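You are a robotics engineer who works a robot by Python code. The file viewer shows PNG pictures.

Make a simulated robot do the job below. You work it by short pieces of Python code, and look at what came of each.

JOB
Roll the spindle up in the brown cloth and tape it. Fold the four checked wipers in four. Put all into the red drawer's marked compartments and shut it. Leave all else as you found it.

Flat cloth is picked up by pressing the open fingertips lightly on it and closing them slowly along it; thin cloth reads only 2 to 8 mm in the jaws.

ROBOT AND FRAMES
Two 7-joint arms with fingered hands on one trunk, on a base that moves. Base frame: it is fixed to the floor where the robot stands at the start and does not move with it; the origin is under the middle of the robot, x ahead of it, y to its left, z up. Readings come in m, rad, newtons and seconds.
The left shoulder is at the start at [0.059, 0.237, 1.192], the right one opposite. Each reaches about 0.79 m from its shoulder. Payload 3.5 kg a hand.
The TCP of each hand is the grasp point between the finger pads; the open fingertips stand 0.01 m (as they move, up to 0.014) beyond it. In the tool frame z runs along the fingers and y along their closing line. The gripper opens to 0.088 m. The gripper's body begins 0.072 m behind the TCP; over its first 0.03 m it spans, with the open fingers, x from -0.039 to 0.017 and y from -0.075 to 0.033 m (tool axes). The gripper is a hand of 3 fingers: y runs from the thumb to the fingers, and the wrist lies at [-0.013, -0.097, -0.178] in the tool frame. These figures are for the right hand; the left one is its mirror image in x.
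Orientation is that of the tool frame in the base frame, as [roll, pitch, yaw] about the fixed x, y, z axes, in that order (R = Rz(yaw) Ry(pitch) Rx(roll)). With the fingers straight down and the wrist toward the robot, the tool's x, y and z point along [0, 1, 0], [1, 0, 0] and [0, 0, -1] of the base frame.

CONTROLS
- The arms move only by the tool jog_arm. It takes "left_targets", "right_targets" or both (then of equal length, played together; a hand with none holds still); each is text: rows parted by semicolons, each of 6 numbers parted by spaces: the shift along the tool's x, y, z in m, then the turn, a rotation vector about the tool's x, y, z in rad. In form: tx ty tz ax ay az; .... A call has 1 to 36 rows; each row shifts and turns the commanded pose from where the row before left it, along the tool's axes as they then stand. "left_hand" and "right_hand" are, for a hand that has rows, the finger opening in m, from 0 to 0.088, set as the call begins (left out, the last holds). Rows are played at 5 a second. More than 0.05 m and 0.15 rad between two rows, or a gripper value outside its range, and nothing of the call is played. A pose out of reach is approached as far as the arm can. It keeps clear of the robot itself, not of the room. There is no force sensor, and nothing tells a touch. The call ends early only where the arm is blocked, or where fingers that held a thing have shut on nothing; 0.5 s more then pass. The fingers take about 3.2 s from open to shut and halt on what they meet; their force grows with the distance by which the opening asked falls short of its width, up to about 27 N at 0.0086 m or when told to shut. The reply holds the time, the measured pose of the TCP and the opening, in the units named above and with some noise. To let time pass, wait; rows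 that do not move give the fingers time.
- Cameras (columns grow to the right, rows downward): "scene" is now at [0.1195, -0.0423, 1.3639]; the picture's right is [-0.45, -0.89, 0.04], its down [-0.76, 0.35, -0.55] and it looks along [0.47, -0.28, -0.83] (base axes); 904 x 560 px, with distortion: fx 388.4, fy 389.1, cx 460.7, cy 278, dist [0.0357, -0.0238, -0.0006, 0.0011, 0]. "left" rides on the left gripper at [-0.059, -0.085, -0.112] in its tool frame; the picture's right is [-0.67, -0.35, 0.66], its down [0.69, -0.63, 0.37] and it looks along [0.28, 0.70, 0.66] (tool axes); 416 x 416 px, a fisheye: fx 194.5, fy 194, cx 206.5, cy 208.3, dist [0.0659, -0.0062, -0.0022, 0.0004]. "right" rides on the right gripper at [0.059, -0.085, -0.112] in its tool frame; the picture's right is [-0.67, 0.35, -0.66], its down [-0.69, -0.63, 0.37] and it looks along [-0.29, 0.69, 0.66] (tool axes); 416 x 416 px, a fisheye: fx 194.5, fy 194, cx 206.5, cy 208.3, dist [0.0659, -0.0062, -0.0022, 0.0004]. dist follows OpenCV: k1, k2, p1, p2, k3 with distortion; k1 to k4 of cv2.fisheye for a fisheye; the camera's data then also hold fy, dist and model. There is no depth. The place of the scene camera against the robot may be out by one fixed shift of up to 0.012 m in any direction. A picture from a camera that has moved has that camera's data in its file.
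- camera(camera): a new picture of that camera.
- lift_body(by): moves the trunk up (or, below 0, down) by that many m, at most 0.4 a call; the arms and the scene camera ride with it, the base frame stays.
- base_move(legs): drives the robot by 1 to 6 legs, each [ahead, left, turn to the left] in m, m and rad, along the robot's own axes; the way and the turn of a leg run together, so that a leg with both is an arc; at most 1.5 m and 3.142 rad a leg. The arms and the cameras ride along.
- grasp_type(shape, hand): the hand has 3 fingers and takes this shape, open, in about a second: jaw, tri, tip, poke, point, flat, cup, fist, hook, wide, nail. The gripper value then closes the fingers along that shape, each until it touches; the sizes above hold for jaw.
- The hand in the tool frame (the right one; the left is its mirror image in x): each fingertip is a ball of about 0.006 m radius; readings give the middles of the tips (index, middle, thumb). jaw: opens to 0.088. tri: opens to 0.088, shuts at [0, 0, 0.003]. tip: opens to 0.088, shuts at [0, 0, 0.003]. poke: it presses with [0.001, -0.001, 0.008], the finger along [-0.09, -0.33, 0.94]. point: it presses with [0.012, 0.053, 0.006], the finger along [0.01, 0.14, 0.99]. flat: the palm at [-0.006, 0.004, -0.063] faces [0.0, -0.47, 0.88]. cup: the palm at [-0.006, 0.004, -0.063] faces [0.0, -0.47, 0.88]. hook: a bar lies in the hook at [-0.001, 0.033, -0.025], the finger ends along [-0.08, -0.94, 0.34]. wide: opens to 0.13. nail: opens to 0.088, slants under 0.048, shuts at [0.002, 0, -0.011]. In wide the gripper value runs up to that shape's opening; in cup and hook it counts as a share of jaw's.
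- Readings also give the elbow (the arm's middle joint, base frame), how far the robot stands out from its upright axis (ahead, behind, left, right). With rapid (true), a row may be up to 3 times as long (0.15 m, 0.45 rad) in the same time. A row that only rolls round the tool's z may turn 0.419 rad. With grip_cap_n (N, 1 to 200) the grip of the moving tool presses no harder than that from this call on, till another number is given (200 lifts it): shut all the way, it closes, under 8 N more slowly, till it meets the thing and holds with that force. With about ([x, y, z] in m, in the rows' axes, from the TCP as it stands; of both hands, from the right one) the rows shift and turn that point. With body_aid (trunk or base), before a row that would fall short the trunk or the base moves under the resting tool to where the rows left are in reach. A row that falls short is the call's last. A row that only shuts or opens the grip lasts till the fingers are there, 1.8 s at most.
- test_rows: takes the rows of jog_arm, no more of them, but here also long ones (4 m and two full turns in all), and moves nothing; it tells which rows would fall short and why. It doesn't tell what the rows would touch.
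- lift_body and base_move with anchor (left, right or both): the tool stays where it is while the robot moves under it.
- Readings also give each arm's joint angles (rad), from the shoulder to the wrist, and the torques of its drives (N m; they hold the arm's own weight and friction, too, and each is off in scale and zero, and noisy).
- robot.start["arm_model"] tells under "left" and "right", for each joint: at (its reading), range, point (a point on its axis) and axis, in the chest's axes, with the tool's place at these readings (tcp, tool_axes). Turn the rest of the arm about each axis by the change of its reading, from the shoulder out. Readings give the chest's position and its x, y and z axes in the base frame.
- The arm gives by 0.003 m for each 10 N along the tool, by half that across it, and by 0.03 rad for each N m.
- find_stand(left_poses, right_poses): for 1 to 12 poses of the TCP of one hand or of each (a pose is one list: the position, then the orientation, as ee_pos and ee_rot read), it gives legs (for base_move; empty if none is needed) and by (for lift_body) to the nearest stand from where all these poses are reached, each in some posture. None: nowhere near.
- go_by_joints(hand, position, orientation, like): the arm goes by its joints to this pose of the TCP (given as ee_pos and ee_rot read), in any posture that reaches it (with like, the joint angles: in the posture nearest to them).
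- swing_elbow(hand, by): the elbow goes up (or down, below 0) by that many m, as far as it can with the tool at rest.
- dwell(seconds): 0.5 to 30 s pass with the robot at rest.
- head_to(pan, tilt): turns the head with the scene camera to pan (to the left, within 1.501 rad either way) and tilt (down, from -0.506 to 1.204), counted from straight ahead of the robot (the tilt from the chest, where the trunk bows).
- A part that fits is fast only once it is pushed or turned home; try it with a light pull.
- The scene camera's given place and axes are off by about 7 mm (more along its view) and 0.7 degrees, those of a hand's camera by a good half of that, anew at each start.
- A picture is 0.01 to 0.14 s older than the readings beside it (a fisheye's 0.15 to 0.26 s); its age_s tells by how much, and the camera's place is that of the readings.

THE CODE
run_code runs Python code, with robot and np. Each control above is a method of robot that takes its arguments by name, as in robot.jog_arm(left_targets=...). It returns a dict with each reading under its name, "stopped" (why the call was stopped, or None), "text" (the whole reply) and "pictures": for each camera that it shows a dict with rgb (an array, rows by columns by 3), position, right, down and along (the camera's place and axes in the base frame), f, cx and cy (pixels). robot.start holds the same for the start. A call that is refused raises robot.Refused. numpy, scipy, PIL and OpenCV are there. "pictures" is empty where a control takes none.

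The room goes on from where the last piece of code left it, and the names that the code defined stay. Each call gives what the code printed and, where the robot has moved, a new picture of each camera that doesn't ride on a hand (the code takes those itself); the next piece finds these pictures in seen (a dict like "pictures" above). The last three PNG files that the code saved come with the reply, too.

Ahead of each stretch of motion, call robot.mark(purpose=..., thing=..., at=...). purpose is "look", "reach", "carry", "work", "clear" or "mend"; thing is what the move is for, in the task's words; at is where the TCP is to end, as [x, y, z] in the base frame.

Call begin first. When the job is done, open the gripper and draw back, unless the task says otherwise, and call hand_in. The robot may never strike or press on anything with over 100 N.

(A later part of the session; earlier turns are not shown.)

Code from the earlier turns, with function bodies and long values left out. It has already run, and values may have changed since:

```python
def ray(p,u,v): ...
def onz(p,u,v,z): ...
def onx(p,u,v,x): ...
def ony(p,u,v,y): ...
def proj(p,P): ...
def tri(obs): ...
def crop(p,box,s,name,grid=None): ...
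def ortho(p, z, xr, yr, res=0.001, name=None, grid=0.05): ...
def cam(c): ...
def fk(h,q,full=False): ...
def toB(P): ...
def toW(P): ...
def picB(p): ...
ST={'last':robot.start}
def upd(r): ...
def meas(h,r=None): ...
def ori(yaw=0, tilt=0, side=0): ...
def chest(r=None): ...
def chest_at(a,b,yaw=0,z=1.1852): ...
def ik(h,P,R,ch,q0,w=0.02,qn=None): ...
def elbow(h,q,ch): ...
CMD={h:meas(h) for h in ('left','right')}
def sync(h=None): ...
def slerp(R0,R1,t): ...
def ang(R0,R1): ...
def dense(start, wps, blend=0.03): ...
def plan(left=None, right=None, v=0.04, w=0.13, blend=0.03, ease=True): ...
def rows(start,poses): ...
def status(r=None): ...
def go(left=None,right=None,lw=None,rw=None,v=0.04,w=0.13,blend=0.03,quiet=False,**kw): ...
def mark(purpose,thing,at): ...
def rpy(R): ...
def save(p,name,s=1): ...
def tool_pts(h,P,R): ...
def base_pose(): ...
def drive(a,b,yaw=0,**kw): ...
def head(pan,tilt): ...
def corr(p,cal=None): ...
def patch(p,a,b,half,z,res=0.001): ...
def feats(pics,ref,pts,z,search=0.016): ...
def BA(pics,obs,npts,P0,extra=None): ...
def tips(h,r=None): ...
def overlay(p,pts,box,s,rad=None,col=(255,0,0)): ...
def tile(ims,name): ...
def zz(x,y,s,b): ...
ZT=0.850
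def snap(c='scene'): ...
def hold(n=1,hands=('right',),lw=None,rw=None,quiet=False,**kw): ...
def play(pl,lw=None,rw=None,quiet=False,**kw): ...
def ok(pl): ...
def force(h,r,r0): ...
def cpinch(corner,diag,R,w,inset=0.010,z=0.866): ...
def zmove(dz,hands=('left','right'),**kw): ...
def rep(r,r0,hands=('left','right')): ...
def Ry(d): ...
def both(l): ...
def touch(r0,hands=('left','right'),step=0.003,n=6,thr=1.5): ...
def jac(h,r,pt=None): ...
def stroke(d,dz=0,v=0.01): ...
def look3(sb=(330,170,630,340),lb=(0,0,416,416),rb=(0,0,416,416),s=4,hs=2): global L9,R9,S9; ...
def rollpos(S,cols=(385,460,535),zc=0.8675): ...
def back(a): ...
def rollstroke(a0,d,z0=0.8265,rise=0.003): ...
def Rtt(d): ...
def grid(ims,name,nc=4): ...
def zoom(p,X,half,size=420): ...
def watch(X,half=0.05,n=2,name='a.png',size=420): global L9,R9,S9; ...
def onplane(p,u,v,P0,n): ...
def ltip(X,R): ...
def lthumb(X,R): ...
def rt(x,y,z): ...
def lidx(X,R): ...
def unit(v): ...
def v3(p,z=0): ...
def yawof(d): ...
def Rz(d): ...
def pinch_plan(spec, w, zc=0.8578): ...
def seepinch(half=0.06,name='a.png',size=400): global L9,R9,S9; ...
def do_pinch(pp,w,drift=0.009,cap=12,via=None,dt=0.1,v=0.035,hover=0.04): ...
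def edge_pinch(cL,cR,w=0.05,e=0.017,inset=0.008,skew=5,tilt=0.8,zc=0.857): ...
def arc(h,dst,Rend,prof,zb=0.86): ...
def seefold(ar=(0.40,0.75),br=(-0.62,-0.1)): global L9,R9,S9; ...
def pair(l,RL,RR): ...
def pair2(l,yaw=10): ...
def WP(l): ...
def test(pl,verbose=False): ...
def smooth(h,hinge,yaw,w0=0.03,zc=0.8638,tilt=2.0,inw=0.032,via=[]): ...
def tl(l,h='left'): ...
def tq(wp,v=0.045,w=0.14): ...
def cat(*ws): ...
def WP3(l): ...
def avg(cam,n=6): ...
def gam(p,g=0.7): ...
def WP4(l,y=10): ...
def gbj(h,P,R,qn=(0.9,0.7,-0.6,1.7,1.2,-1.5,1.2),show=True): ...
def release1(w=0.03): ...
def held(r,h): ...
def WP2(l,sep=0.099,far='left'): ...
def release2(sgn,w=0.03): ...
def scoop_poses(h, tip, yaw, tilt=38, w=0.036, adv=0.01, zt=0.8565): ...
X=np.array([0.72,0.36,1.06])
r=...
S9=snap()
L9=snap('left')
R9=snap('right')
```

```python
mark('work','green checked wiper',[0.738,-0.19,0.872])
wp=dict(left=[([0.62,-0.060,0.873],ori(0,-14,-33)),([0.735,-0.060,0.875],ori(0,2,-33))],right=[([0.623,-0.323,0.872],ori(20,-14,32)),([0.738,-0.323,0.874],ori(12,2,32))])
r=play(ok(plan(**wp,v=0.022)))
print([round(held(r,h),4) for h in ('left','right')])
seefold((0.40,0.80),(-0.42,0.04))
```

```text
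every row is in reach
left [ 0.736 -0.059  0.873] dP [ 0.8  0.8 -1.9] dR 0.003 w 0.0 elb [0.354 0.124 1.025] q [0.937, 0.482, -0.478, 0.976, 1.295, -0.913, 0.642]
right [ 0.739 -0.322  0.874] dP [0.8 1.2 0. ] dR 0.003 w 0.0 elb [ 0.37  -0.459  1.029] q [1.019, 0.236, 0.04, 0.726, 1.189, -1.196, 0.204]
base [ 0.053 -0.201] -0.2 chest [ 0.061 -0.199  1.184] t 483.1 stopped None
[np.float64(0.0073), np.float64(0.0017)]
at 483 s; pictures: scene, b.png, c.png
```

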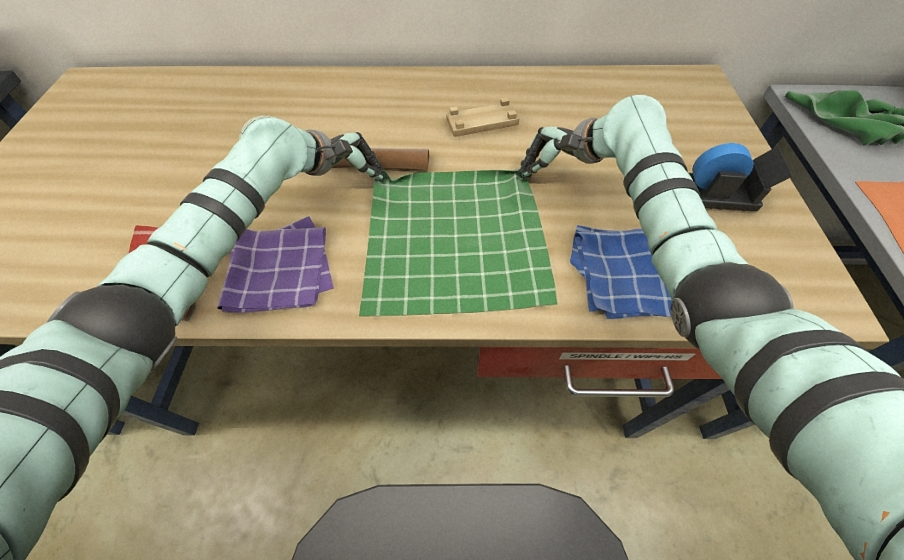

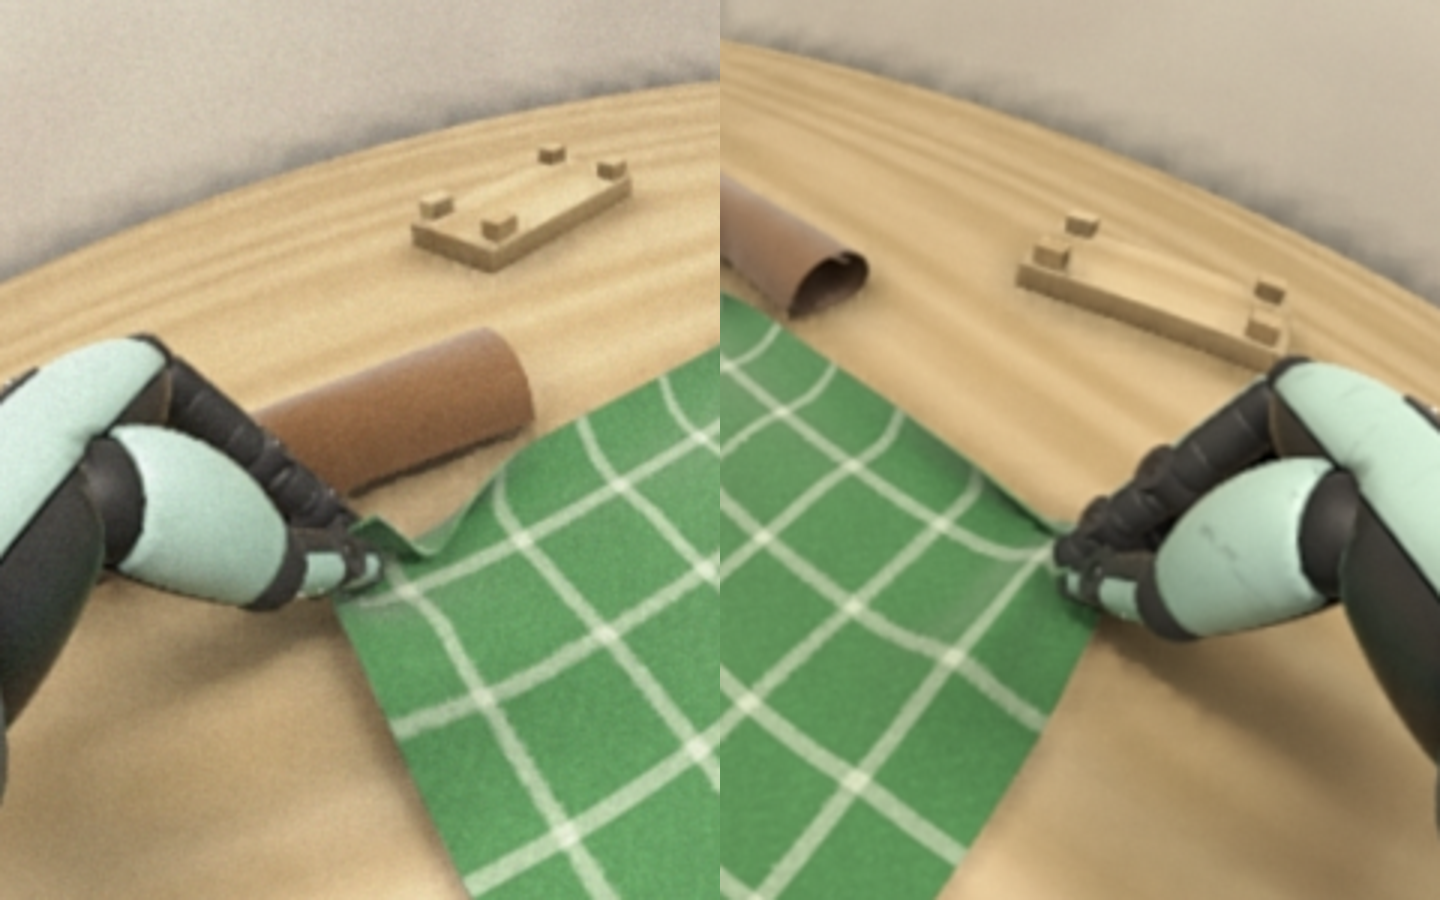

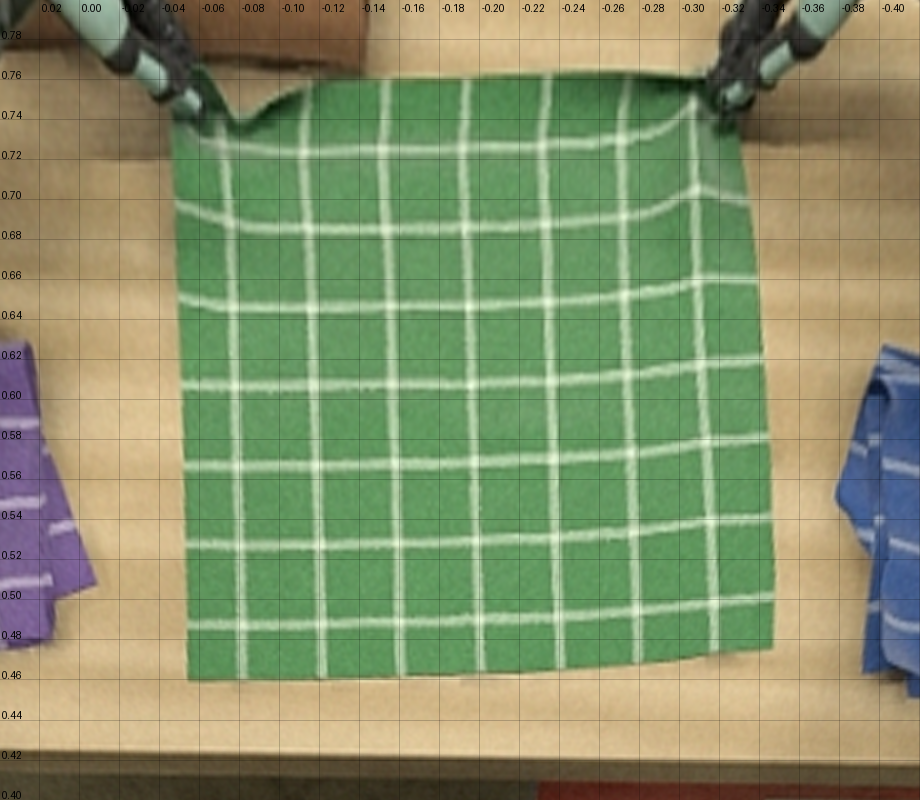

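```python
S9=avg('scene',3);L9=avg('left',3);R9=avg('right',3)
Pl,Pr=meas('left')[0],meas('right')[0]
grid([zoom(gam(p,0.75),X,0.045,480) for X,ps in ((Pr,(S9,R9,L9)),(Pl,(S9,L9,R9))) for p in ps],'a.png',3)
print(ST['last']['right_fingertips'],ST['last']['left_fingertips'])
```

```text
[[0.0062, 0.0005, 0.0029], [-0.0083, -0.0027, 0.0017], [-0.0003, -0.0028, 0.002]] [[-0.002, 0.0025, 0.0037], [0.0096, 0.0013, 0.004], [-0.0005, -0.0054, 0.0033]]
at 483 s; pictures: a.png
```

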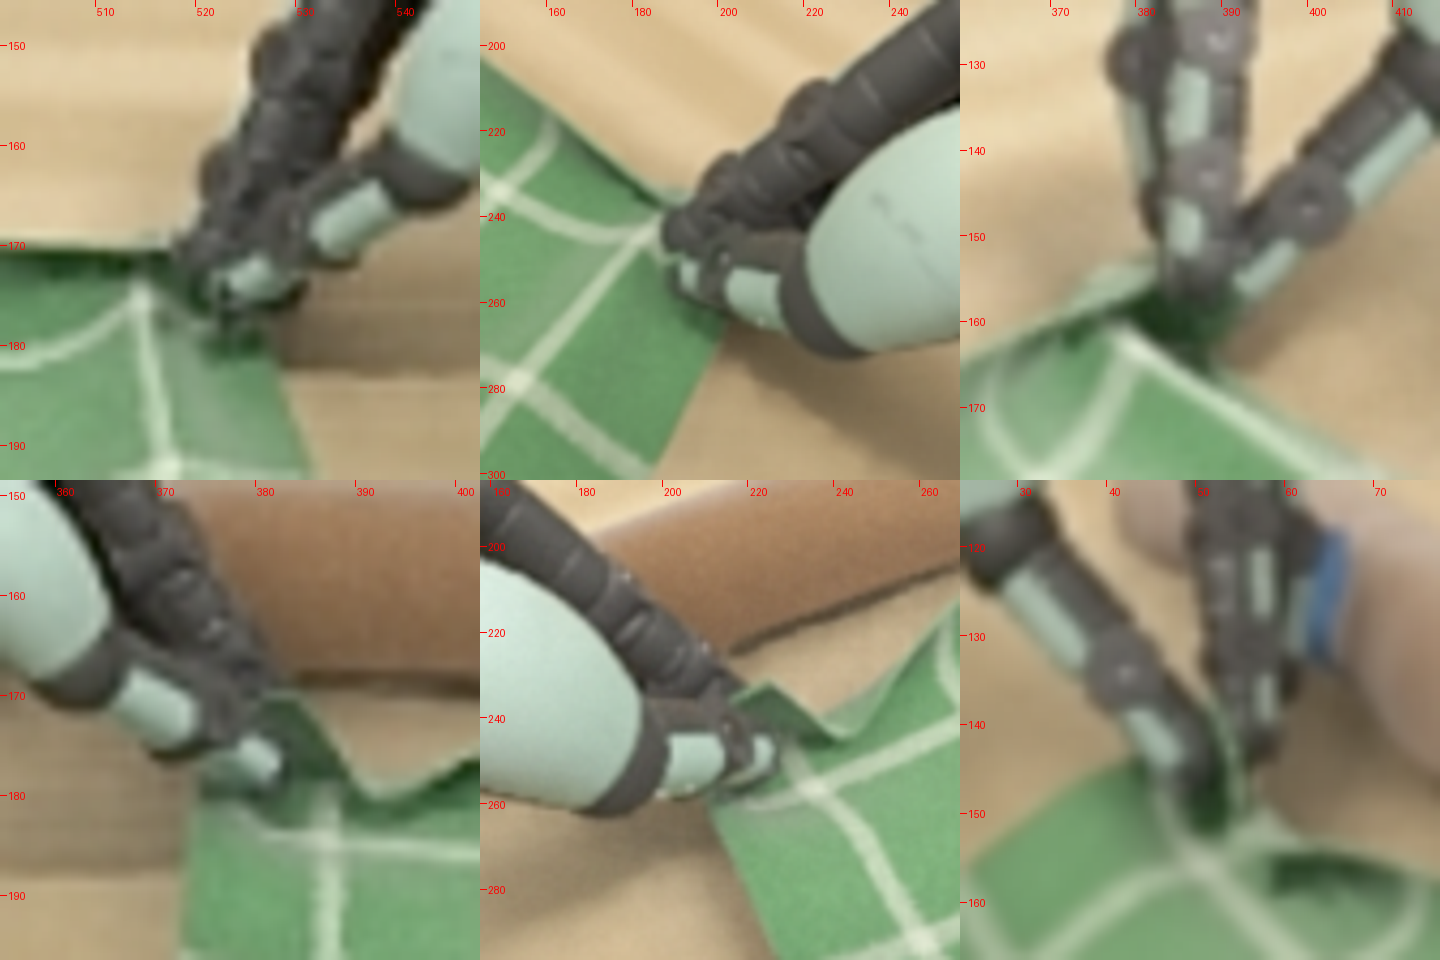

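```python
def WP5(l):
    wp=dict(left=[],right=[])
    for s,z,t in l:
        aL=0.735+(0.476-0.735)*s; aR=0.738+(0.488-0.738)*s
        wp['left'].append(([aL,-0.060-0.008*s,z],ori(0,t,-32))); wp['right'].append(([aR,-0.323-0.008*s,z],ori(12-8*s,t,32)))
    return wp
mark('work','green checked wiper',[0.495,-0.2,0.90])
r=play(ok(plan(**WP5([(0.07,0.925,6),(0.28,0.972,14),(0.58,0.978,26),(0.82,0.945,36),(0.95,0.90,41)]),v=0.028,blend=0.03)))
print([round(held(r,h),4) for h in ('left','right')])
seefold((0.40,0.70),(-0.42,0.04))
```

```text
every row is in reach
left [ 0.489 -0.067  0.898] dP [ 0.3  0.4 -1.5] dR 0.003 w 0.0 elb [0.073 0.178 0.913] q [-0.073, 0.506, -0.372, 2.164, 0.15, -0.396, 0.866]
right [ 0.5  -0.33  0.9 ] dP [-0.3  1.1 -0.2] dR 0.005 w 0.0 elb [ 0.067 -0.518  0.891] q [-0.086, 0.279, -0.178, 2.107, 0.93, -0.541, 0.037]
base [ 0.053 -0.201] -0.2 chest [ 0.057 -0.199  1.185] t 486.2 stopped None
[np.float64(0.0064), np.float64(0.0017)]
at 486 s; pictures: scene, b.png, c.png
```

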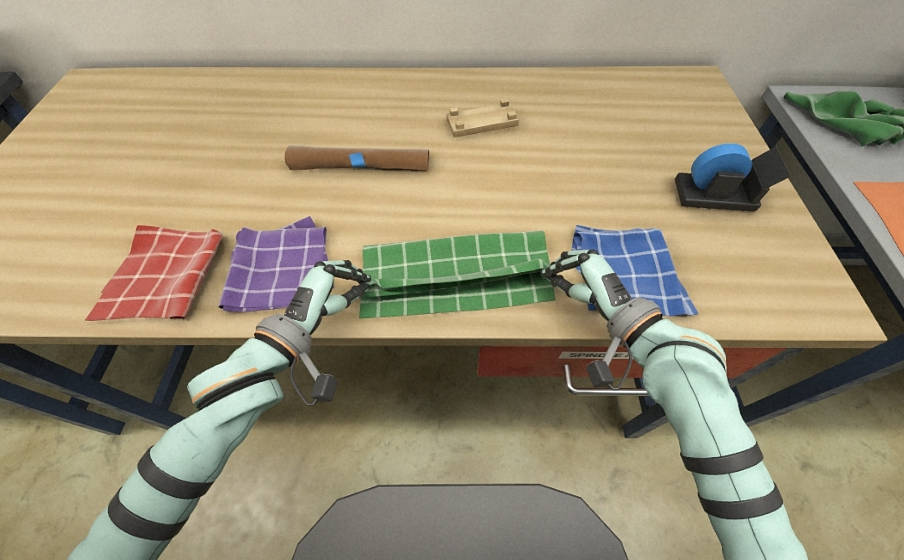

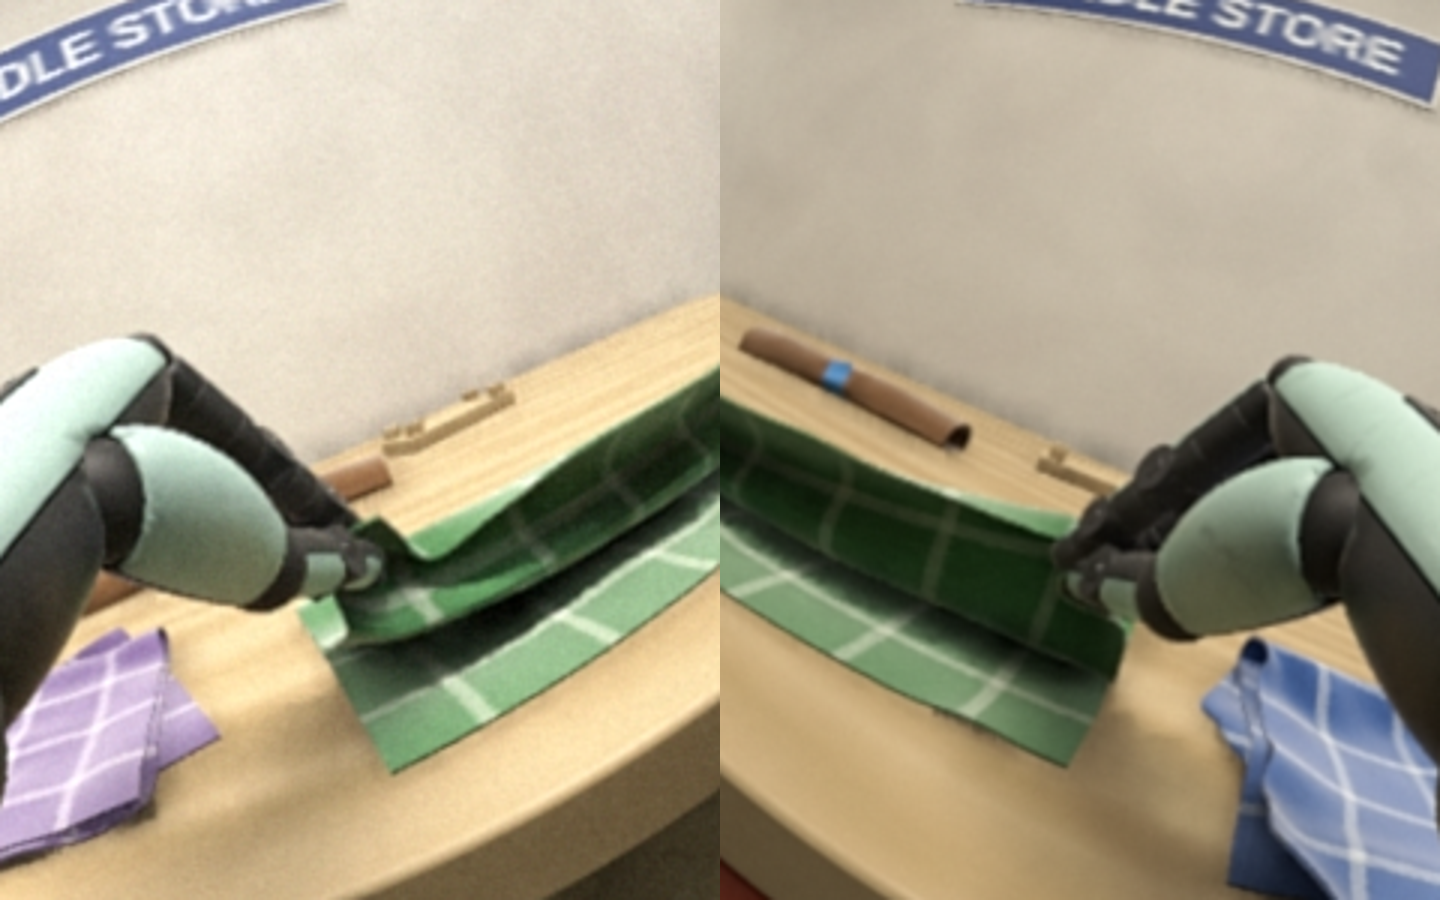

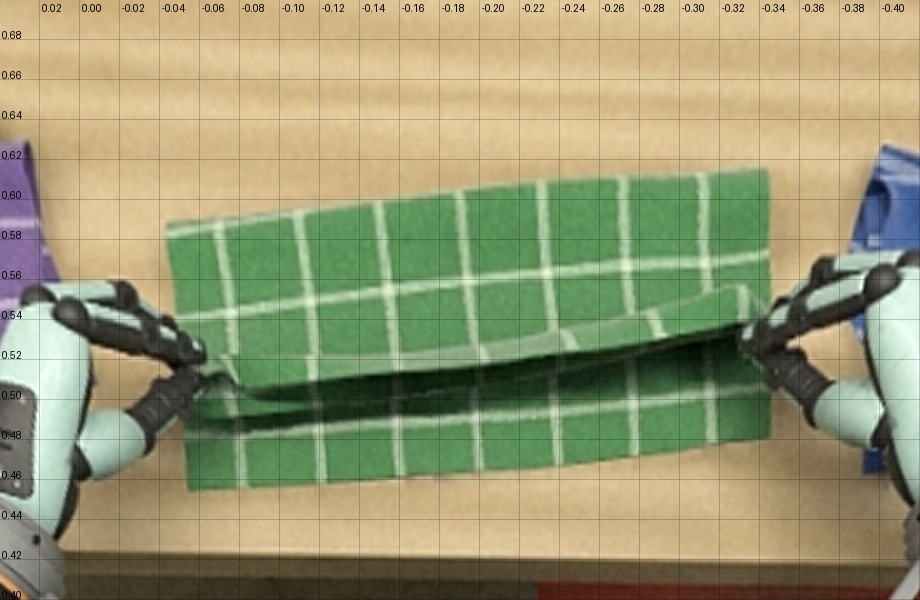

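```python
def WP5(l):
    wp=dict(left=[],right=[])
    for a,z,t in l:
        wp['left'].append(([a,-0.068,z],ori(4,t,-32))); wp['right'].append(([a+0.022,-0.330,z+0.002],ori(8,t,32)))
    return wp
mark('mend','green checked wiper',[0.505,-0.2,0.885])
r=play(ok(plan(**WP5([(0.55,0.958,28),(0.60,0.992,16),(0.628,0.982,12)]),v=0.03,blend=0.02)),quiet=True)
r=play(ok(plan(**WP5([(0.592,0.974,18),(0.54,0.924,32),(0.498,0.887,41)]),v=0.026,blend=0.02)))
print([round(held(r,h),4) for h in ('left','right')])
seefold((0.40,0.70),(-0.42,0.04))
```

```text
every row is in reach
every row is in reach
left [ 0.499 -0.068  0.886] dP [ 0.7  0.2 -0.8] dR 0.008 w 0.0 elb [0.066 0.15  0.901] q [-0.087, 0.403, -0.356, 2.121, 0.061, -0.408, 0.864]
right [ 0.52  -0.329  0.889] dP [0.2 1.  0. ] dR 0.004 w 0.0 elb [ 0.094 -0.533  0.894] q [-0.002, 0.335, -0.185, 1.997, 1.11, -0.525, -0.093]
base [ 0.053 -0.201] -0.2 chest [ 0.057 -0.199  1.184] t 491.6 stopped None
[np.float64(0.0064), np.float64(0.002)]
at 492 s; pictures: scene, b.png, c.png
```

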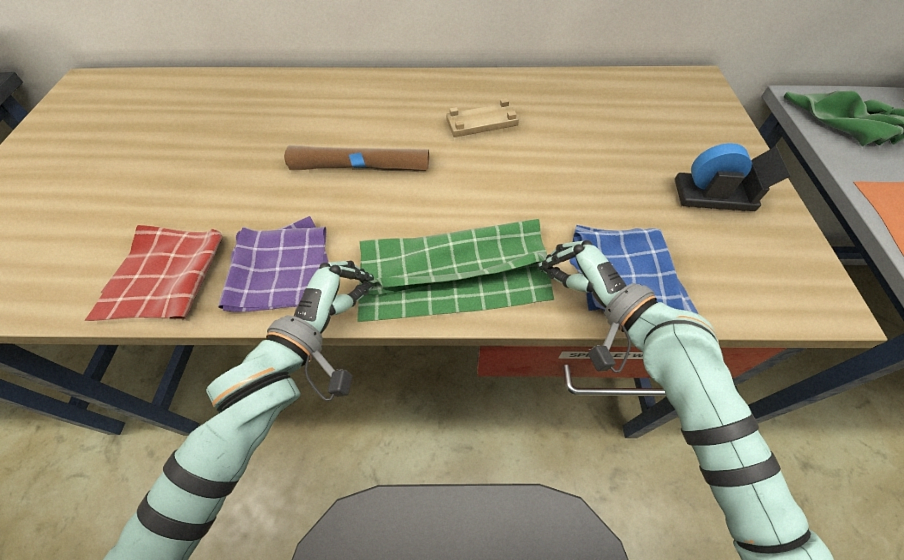

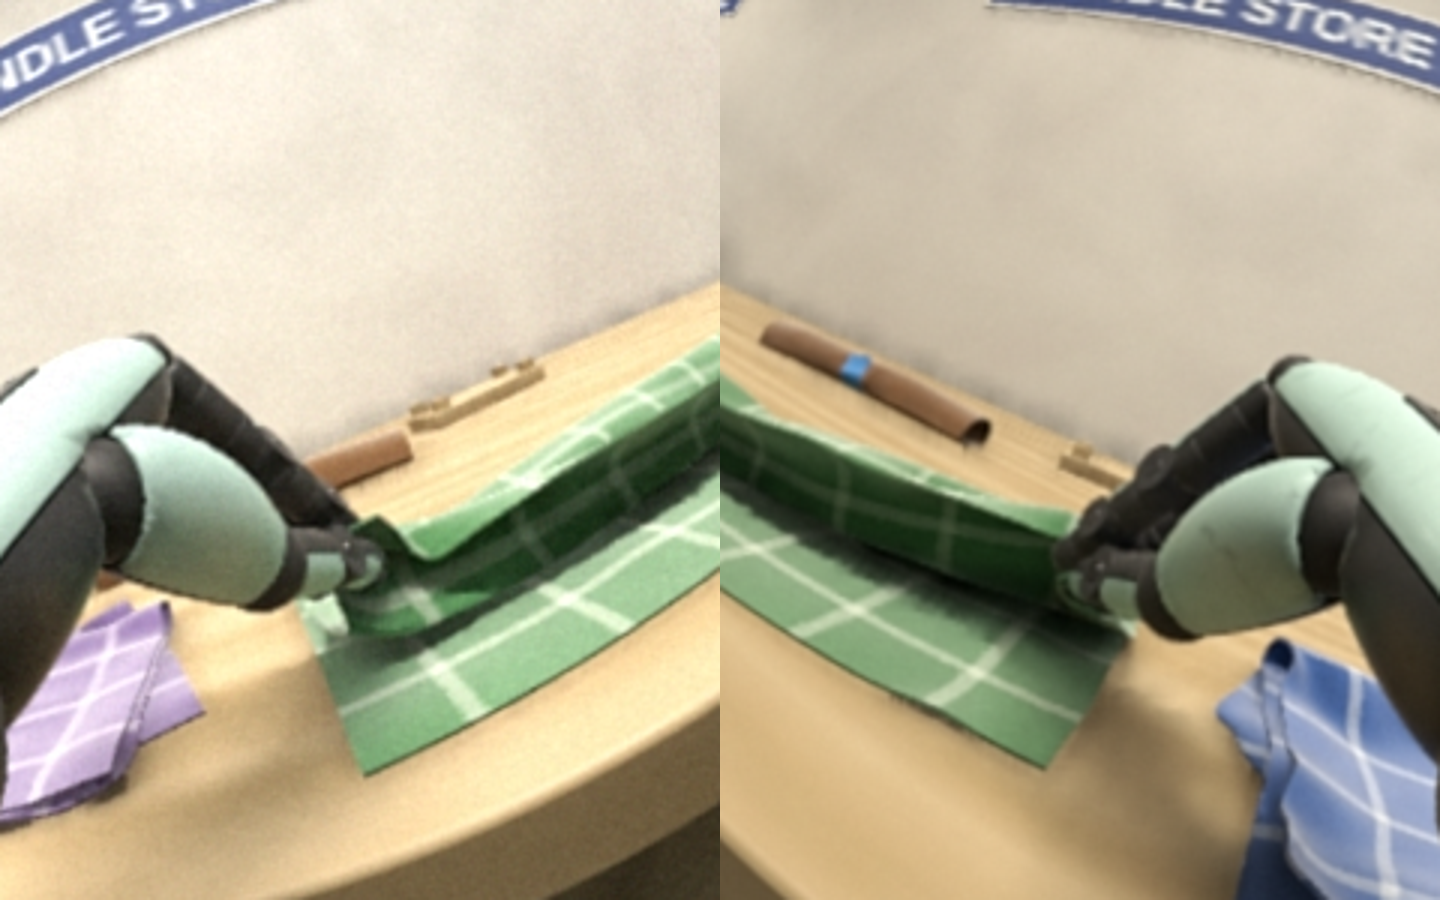

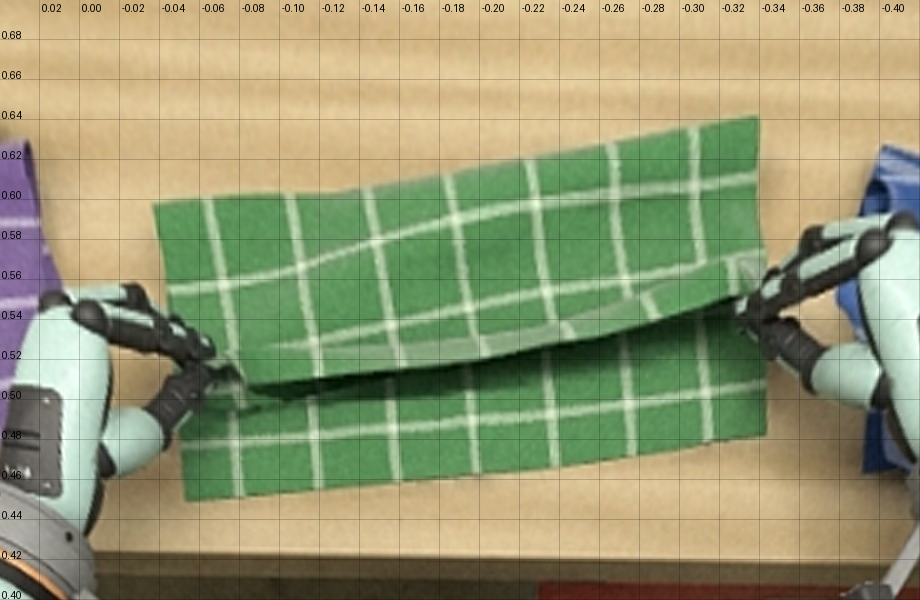

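```python
mark('work','green checked wiper',[0.48,-0.2,0.87])
RL,RR=CMD['left'][1],CMD['right'][1]
r=play(ok(plan(left=[([0.477,-0.068,0.877],RL),([0.465,-0.068,0.870],RL)],right=[([0.499,-0.330,0.884],RR),([0.492,-0.330,0.870],RR)],v=0.014,blend=0.008)),quiet=True)
S9=snap(); ortho(S9,ZT+0.003,(0.40,0.70),(-0.42,0.04),0.0005,'a.png',0.02)
mark('clear','green checked wiper',[0.50,-0.2,0.94])
play({h:[(CMD[h][0]+[0,0,0.001*i],CMD[h][1]) for i in range(1,4)] for h in ('left','right')},lw=0.016,rw=0.016,quiet=True)
PL,PR=CMD['left'][0],CMD['right'][0]
r=play(ok(plan(left=[(PL+[-0.022,0.022,0.008],RL),(PL+[-0.02,0.035,0.045],RL),([0.55,-0.05,0.945],ori(-35,2,-8))],right=[(PR+[-0.022,-0.022,0.008],RR),(PR+[-0.02,-0.035,0.045],RR),([0.52,-0.35,0.945],ori(40,2,8))],v=[0.015,0.025,0.035],blend=0.015)))
seefold((0.40,0.70),(-0.42,0.04))
```

```text
every row is in reach
every row is in reach
left [ 0.551 -0.05   0.944] dP [ 0.8  0.1 -1.3] dR 0.002 w 0.0168 elb [0.299 0.257 1.093] q [0.876, 1.033, -0.775, 1.939, 1.464, -1.18, 0.747]
right [ 0.521 -0.349  0.944] dP [ 1.   0.6 -0.6] dR 0.002 w 0.0174 elb [ 0.269 -0.625  1.008] q [0.613, 0.785, -0.384, 2.019, 1.517, -1.574, 0.656]
base [ 0.053 -0.201] -0.2 chest [ 0.059 -0.199  1.185] t 498.1 stopped None
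at 498 s; pictures: scene, a.png, b.png, c.png
```

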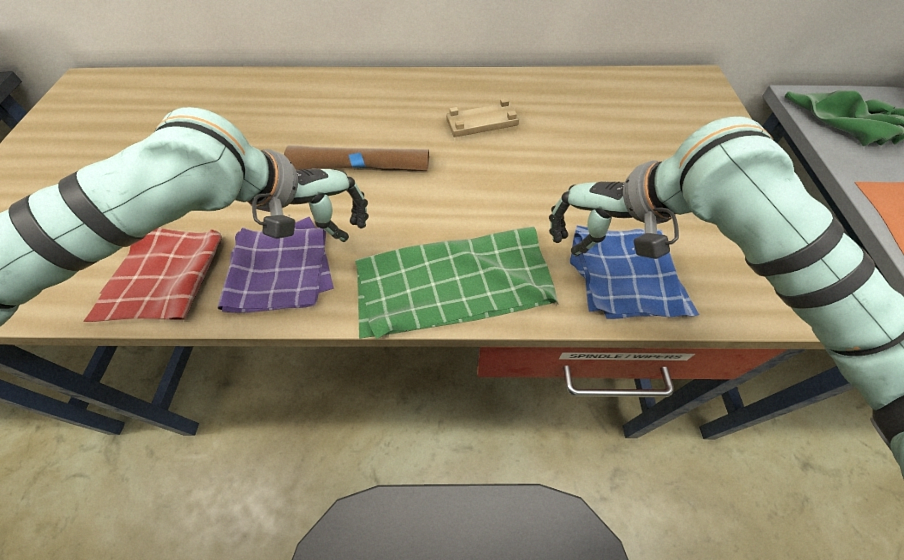

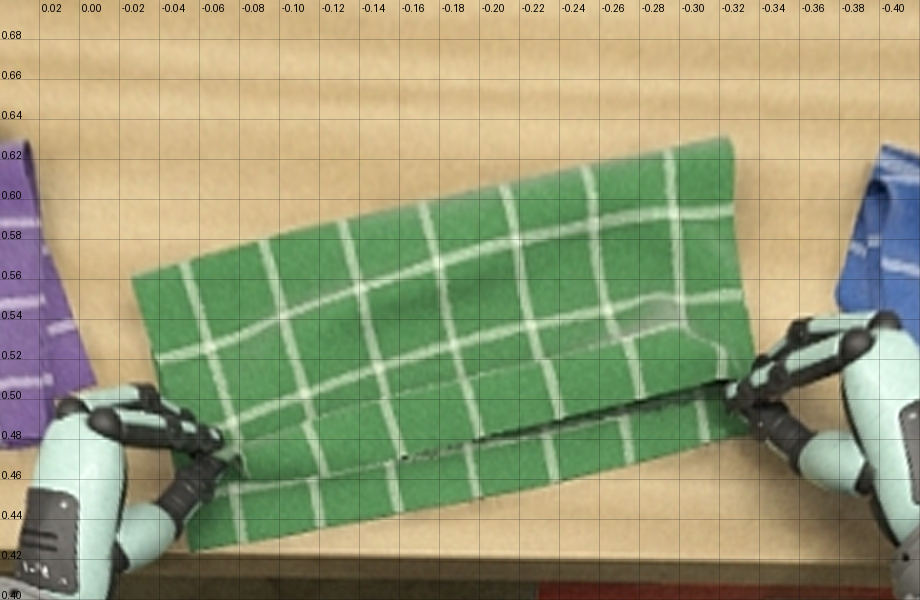

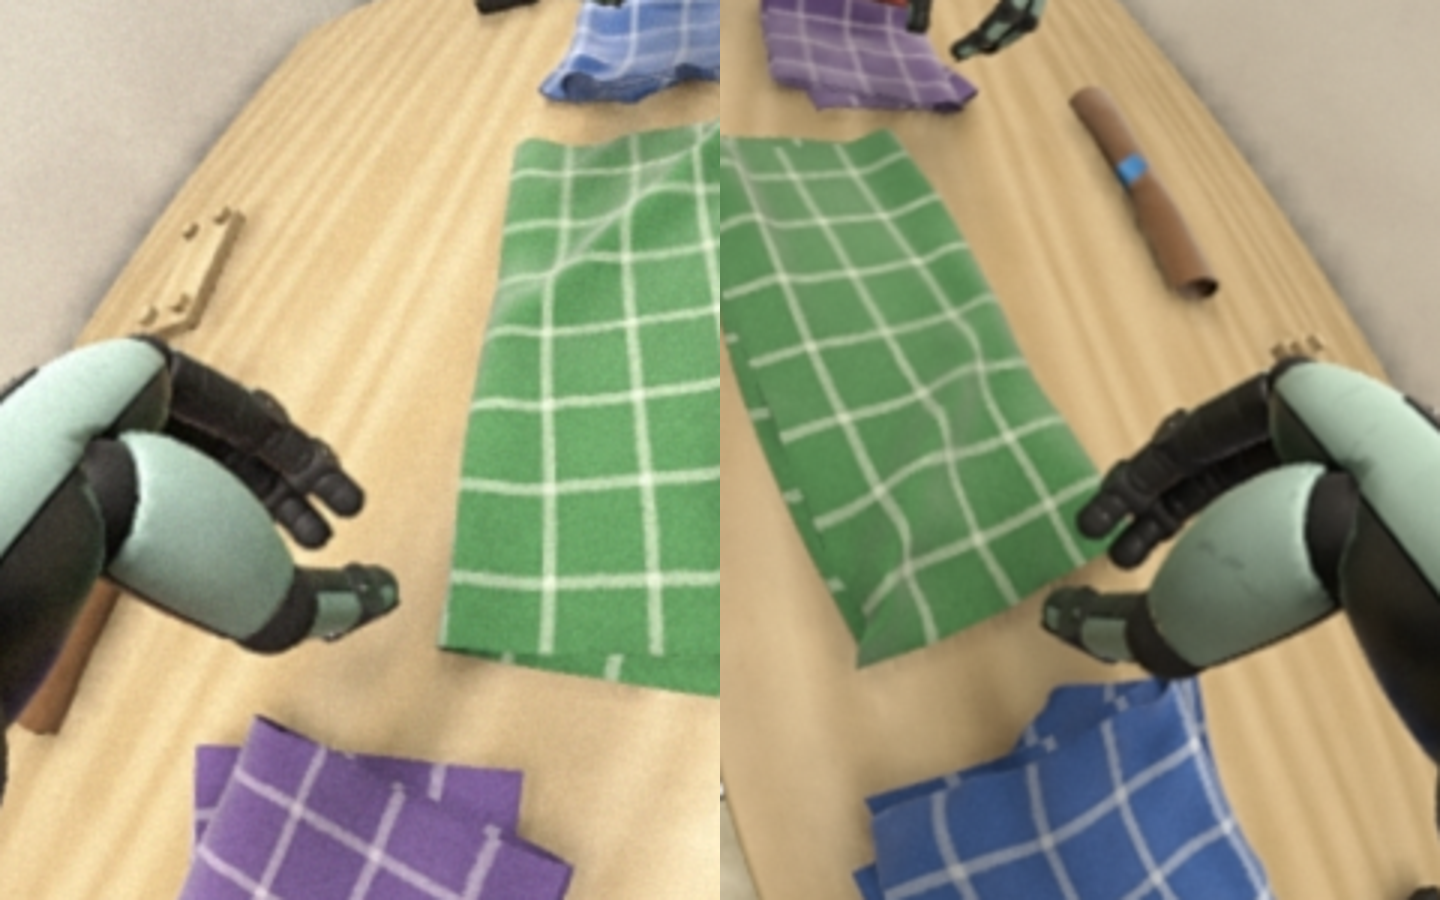

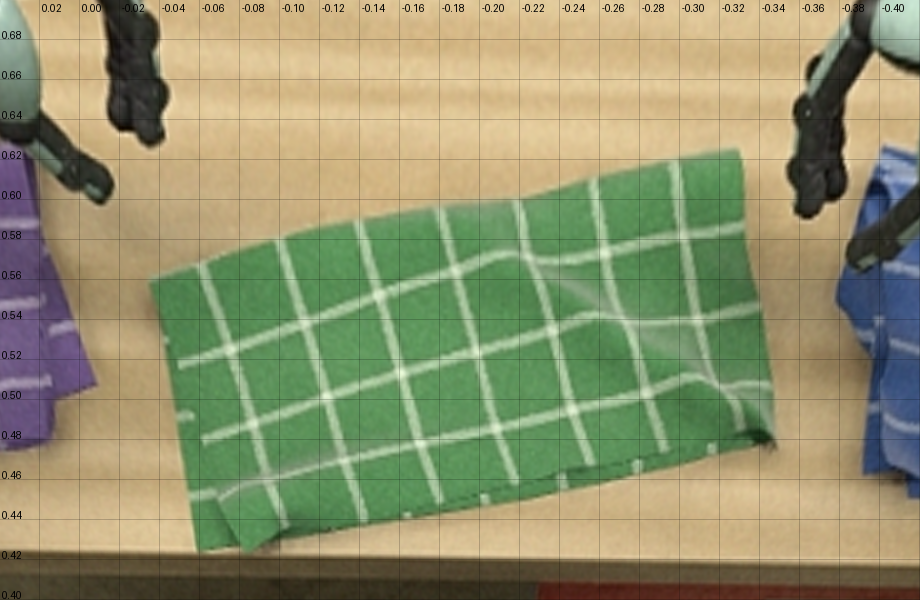

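```python
pp=pinch_plan({'left':((0.573,-0.188),-78,1.2),'right':((0.479,-0.2045),101,1.2)},0.045,0.859)
mark('reach','green checked wiper',[0.526,-0.196,0.859])
r=do_pinch(pp,0.045,drift=0.0,via={'left':[([0.575,-0.12,0.93],ori(-60,0))],'right':[([0.483,-0.275,0.93],ori(78,0))]},hover=0.04)
print([round(held(r,h),4) for h in ('left','right')])
mark('work','green checked wiper',[0.526,-0.196,0.895])
r=go(**{h:[(CMD[h][0]+[0,0,0.035],CMD[h][1])] for h in ('left','right')},v=0.014)
print([round(held(r,h),4) for h in ('left','right')])
S9=snap();L9=snap('left');R9=snap('right')
tile([overlay(L9,[],(100,80,416,396),2.5),overlay(R9,[],(0,80,316,396),2.5)],'b.png')
ortho(S9,ZT+0.004,(0.40,0.68),(-0.40,0.0),0.0004,'c.png',0.02);
```

```text
every row is in reach
left cmd 0.8590 meas 0.8605 F [0.7 0.7 4. ] dt [-1.23 -1.04 -1.49 -0.92  0.04 -0.31 -0.09] [0.005 0.003 0.002]
right cmd 0.8590 meas 0.8614 F [1.2 0.  3.8] dt [-0.91 -0.72 -1.18 -1.21 -0.06 -0.39 -0.03] [0.003 0.003 0.002]
left [ 0.572 -0.189  0.863] dP [-0.9 -1.3  3.7] dR 0.006 w 0.0 elb [0.365 0.123 1.042] q [1.026, 0.525, -0.913, 1.382, 1.698, -1.192, -0.23]
right [ 0.478 -0.204  0.862] dP [-1.3  0.5  3.3] dR 0.005 w 0.0 elb [ 0.317 -0.508  0.976] q [0.771, 0.396, -0.649, 1.627, 1.77, -1.684, -0.333]
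base [ 0.053 -0.201] -0.2 chest [ 0.058 -0.199  1.184] t 506.5 stopped None
left cmd 0.8590 meas 0.8627 F [-1.6 -0.8  7.6] dt [-2.95  0.92 -2.33 -1.98 -0.76 -0.72 -0.19] [0.003 0.003 0.002]
right cmd 0.8590 meas 0.8623 F [1.9 0.9 4.3] dt [-2.3   0.39 -1.41 -1.12 -0.12 -0.54 -0.01] [0.002 0.004 0.003]
left [[-0.0024, 0.0012, 0.0027], [0.0088, 0.0018, 0.0032], [-0.0005, -0.0108, 0.0021]]
right [[0.0073, -0.0024, 0.0018], [-0.011, 0.0, 0.0036], [-0.0008, -0.0113, 0.0031]]
[np.float64(0.0123), np.float64(0.0101)]
left [ 0.574 -0.188  0.894] dP [0.8 0.2 0. ] dR 0.006 w 0.0 elb [0.371 0.13  1.058] q [1.07, 0.567, -0.906, 1.449, 1.728, -1.234, -0.155]
right [ 0.479 -0.204  0.894] dP [-0.2  0.3  0.3] dR 0.004 w 0.0 elb [ 0.33  -0.515  0.992] q [0.829, 0.435, -0.653, 1.684, 1.834, -1.712, -0.243]
base [ 0.053 -0.201] -0.2 chest [ 0.06  -0.199  1.184] t 507.6 stopped None
[np.float64(0.0123), np.float64(0.0101)]
at 508 s; pictures: scene, b.png, c.png
```

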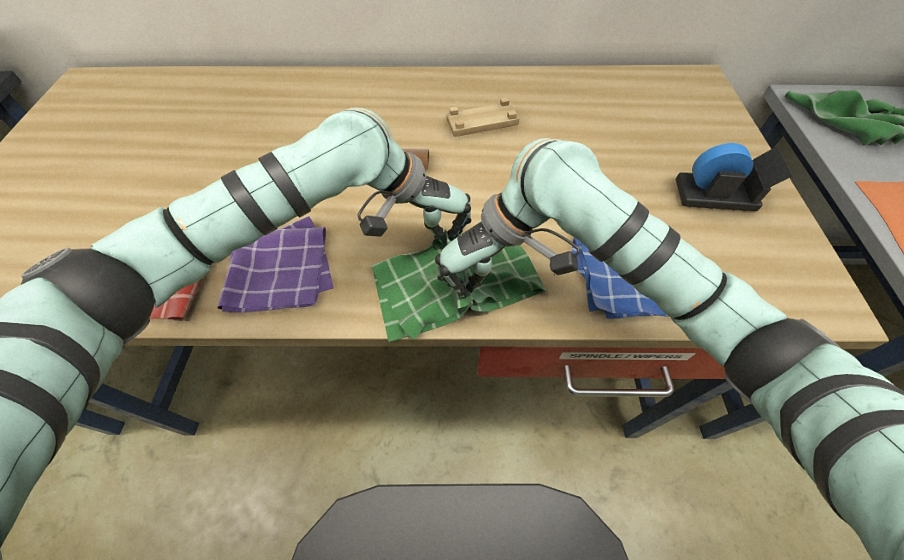

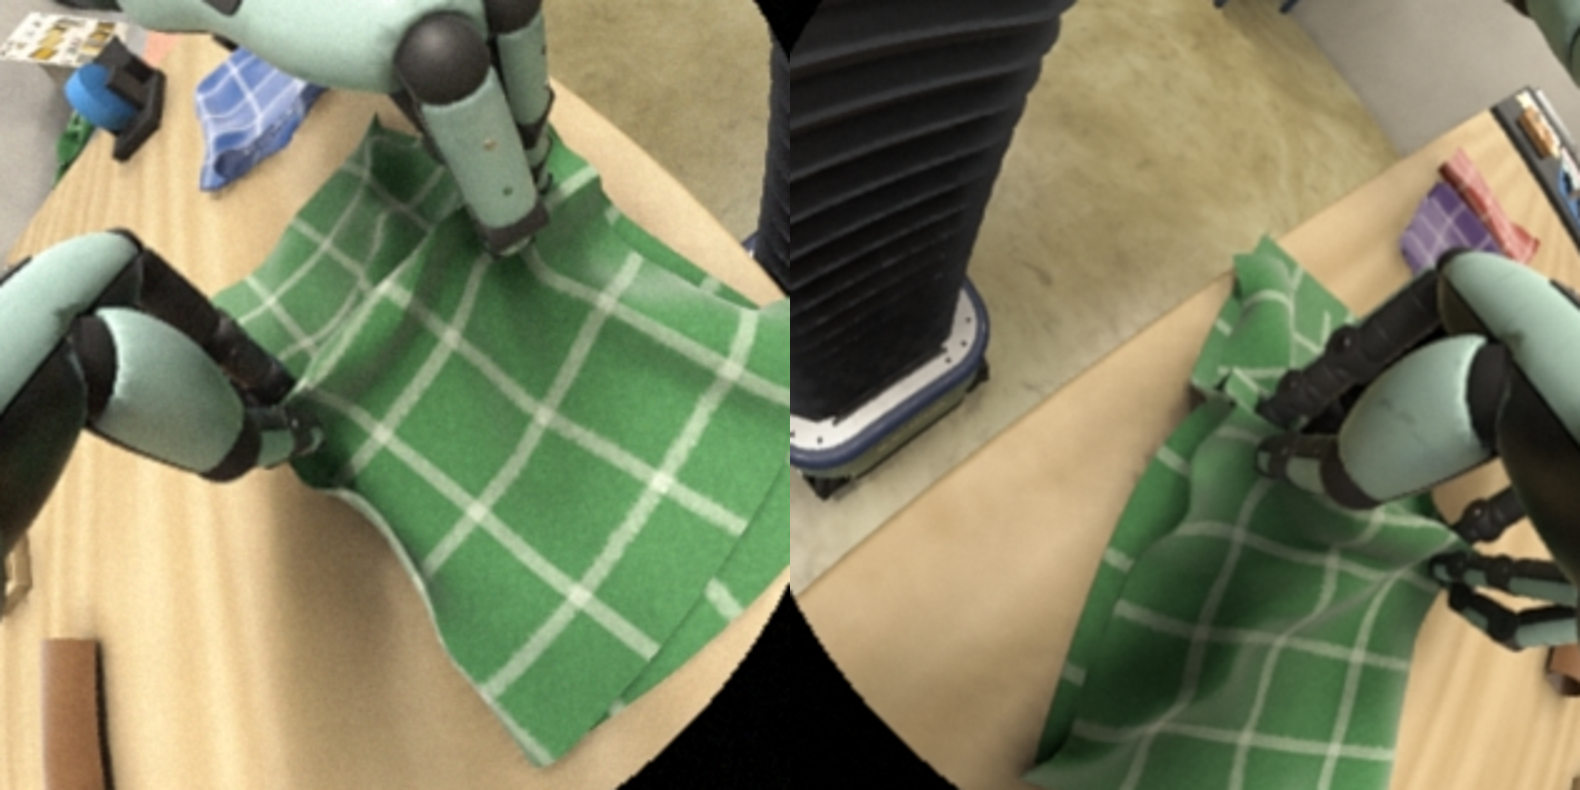

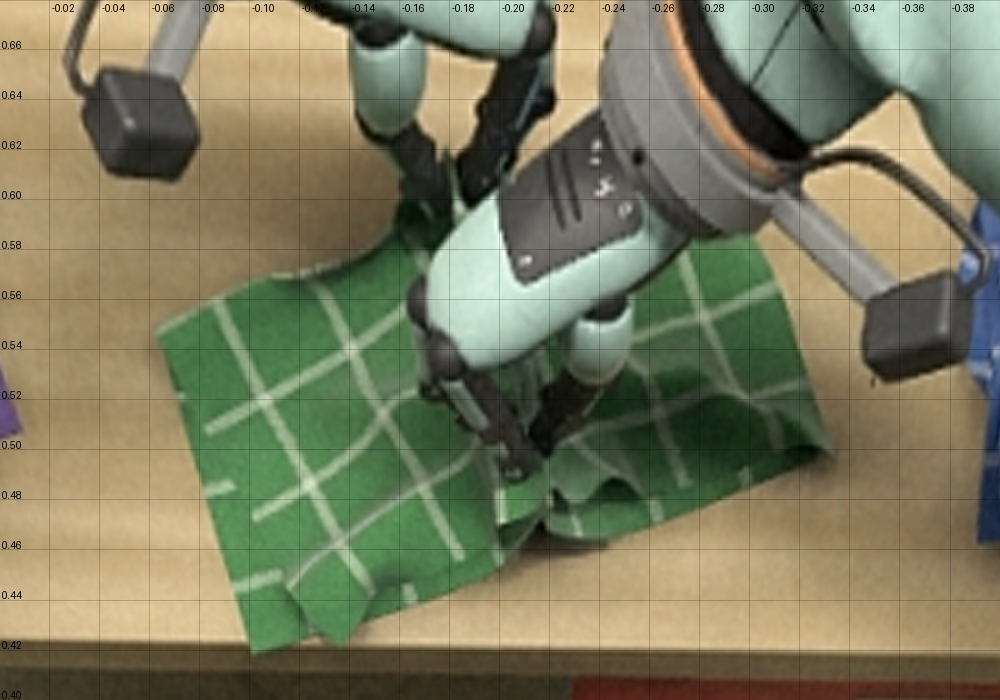

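```python
mark('work','green checked wiper',[0.54,-0.12,1.015])
PL,RL=CMD['left']; PR,RR=CMD['right']
w2=WP2([(0.545,-0.10,1.015,6)],sep=0.0965)
r=play(ok(plan(left=[(PL+[0,0,0.10],RL)]+w2['left'],right=[(PR+[0,0,0.10],RR)]+w2['right'],v=0.03,blend=0.02)))
print([round(held(r,h),4) for h in ('left','right')])
upd(robot.dwell(seconds=0.5))
S9=snap();L9=snap('left');R9=snap('right')
tile([overlay(L9,[],(100,80,416,396),2.5),overlay(R9,[],(0,80,316,396),2.5)],'b.png')
crop(S9,(280,170,500,340),5,'a.png',10)
```

```text
every row is in reach
left [ 0.594 -0.1    1.015] dP [0.4 0.4 0. ] dR 0.004 w 0.0 elb [0.387 0.162 1.147] q [1.306, 0.761, -0.862, 1.393, 2.196, -1.665, -0.213]
right [ 0.497 -0.1    1.016] dP [-0.1  0.4  0.6] dR 0.006 w 0.0 elb [ 0.387 -0.445  1.058] q [1.148, 0.286, -0.674, 1.625, 1.738, -1.637, 0.194]
base [ 0.053 -0.201] -0.2 chest [ 0.06  -0.199  1.184] t 509.8 stopped None
[np.float64(0.0123), np.float64(0.0104)]
at 511 s; pictures: scene, b.png, a.png
```

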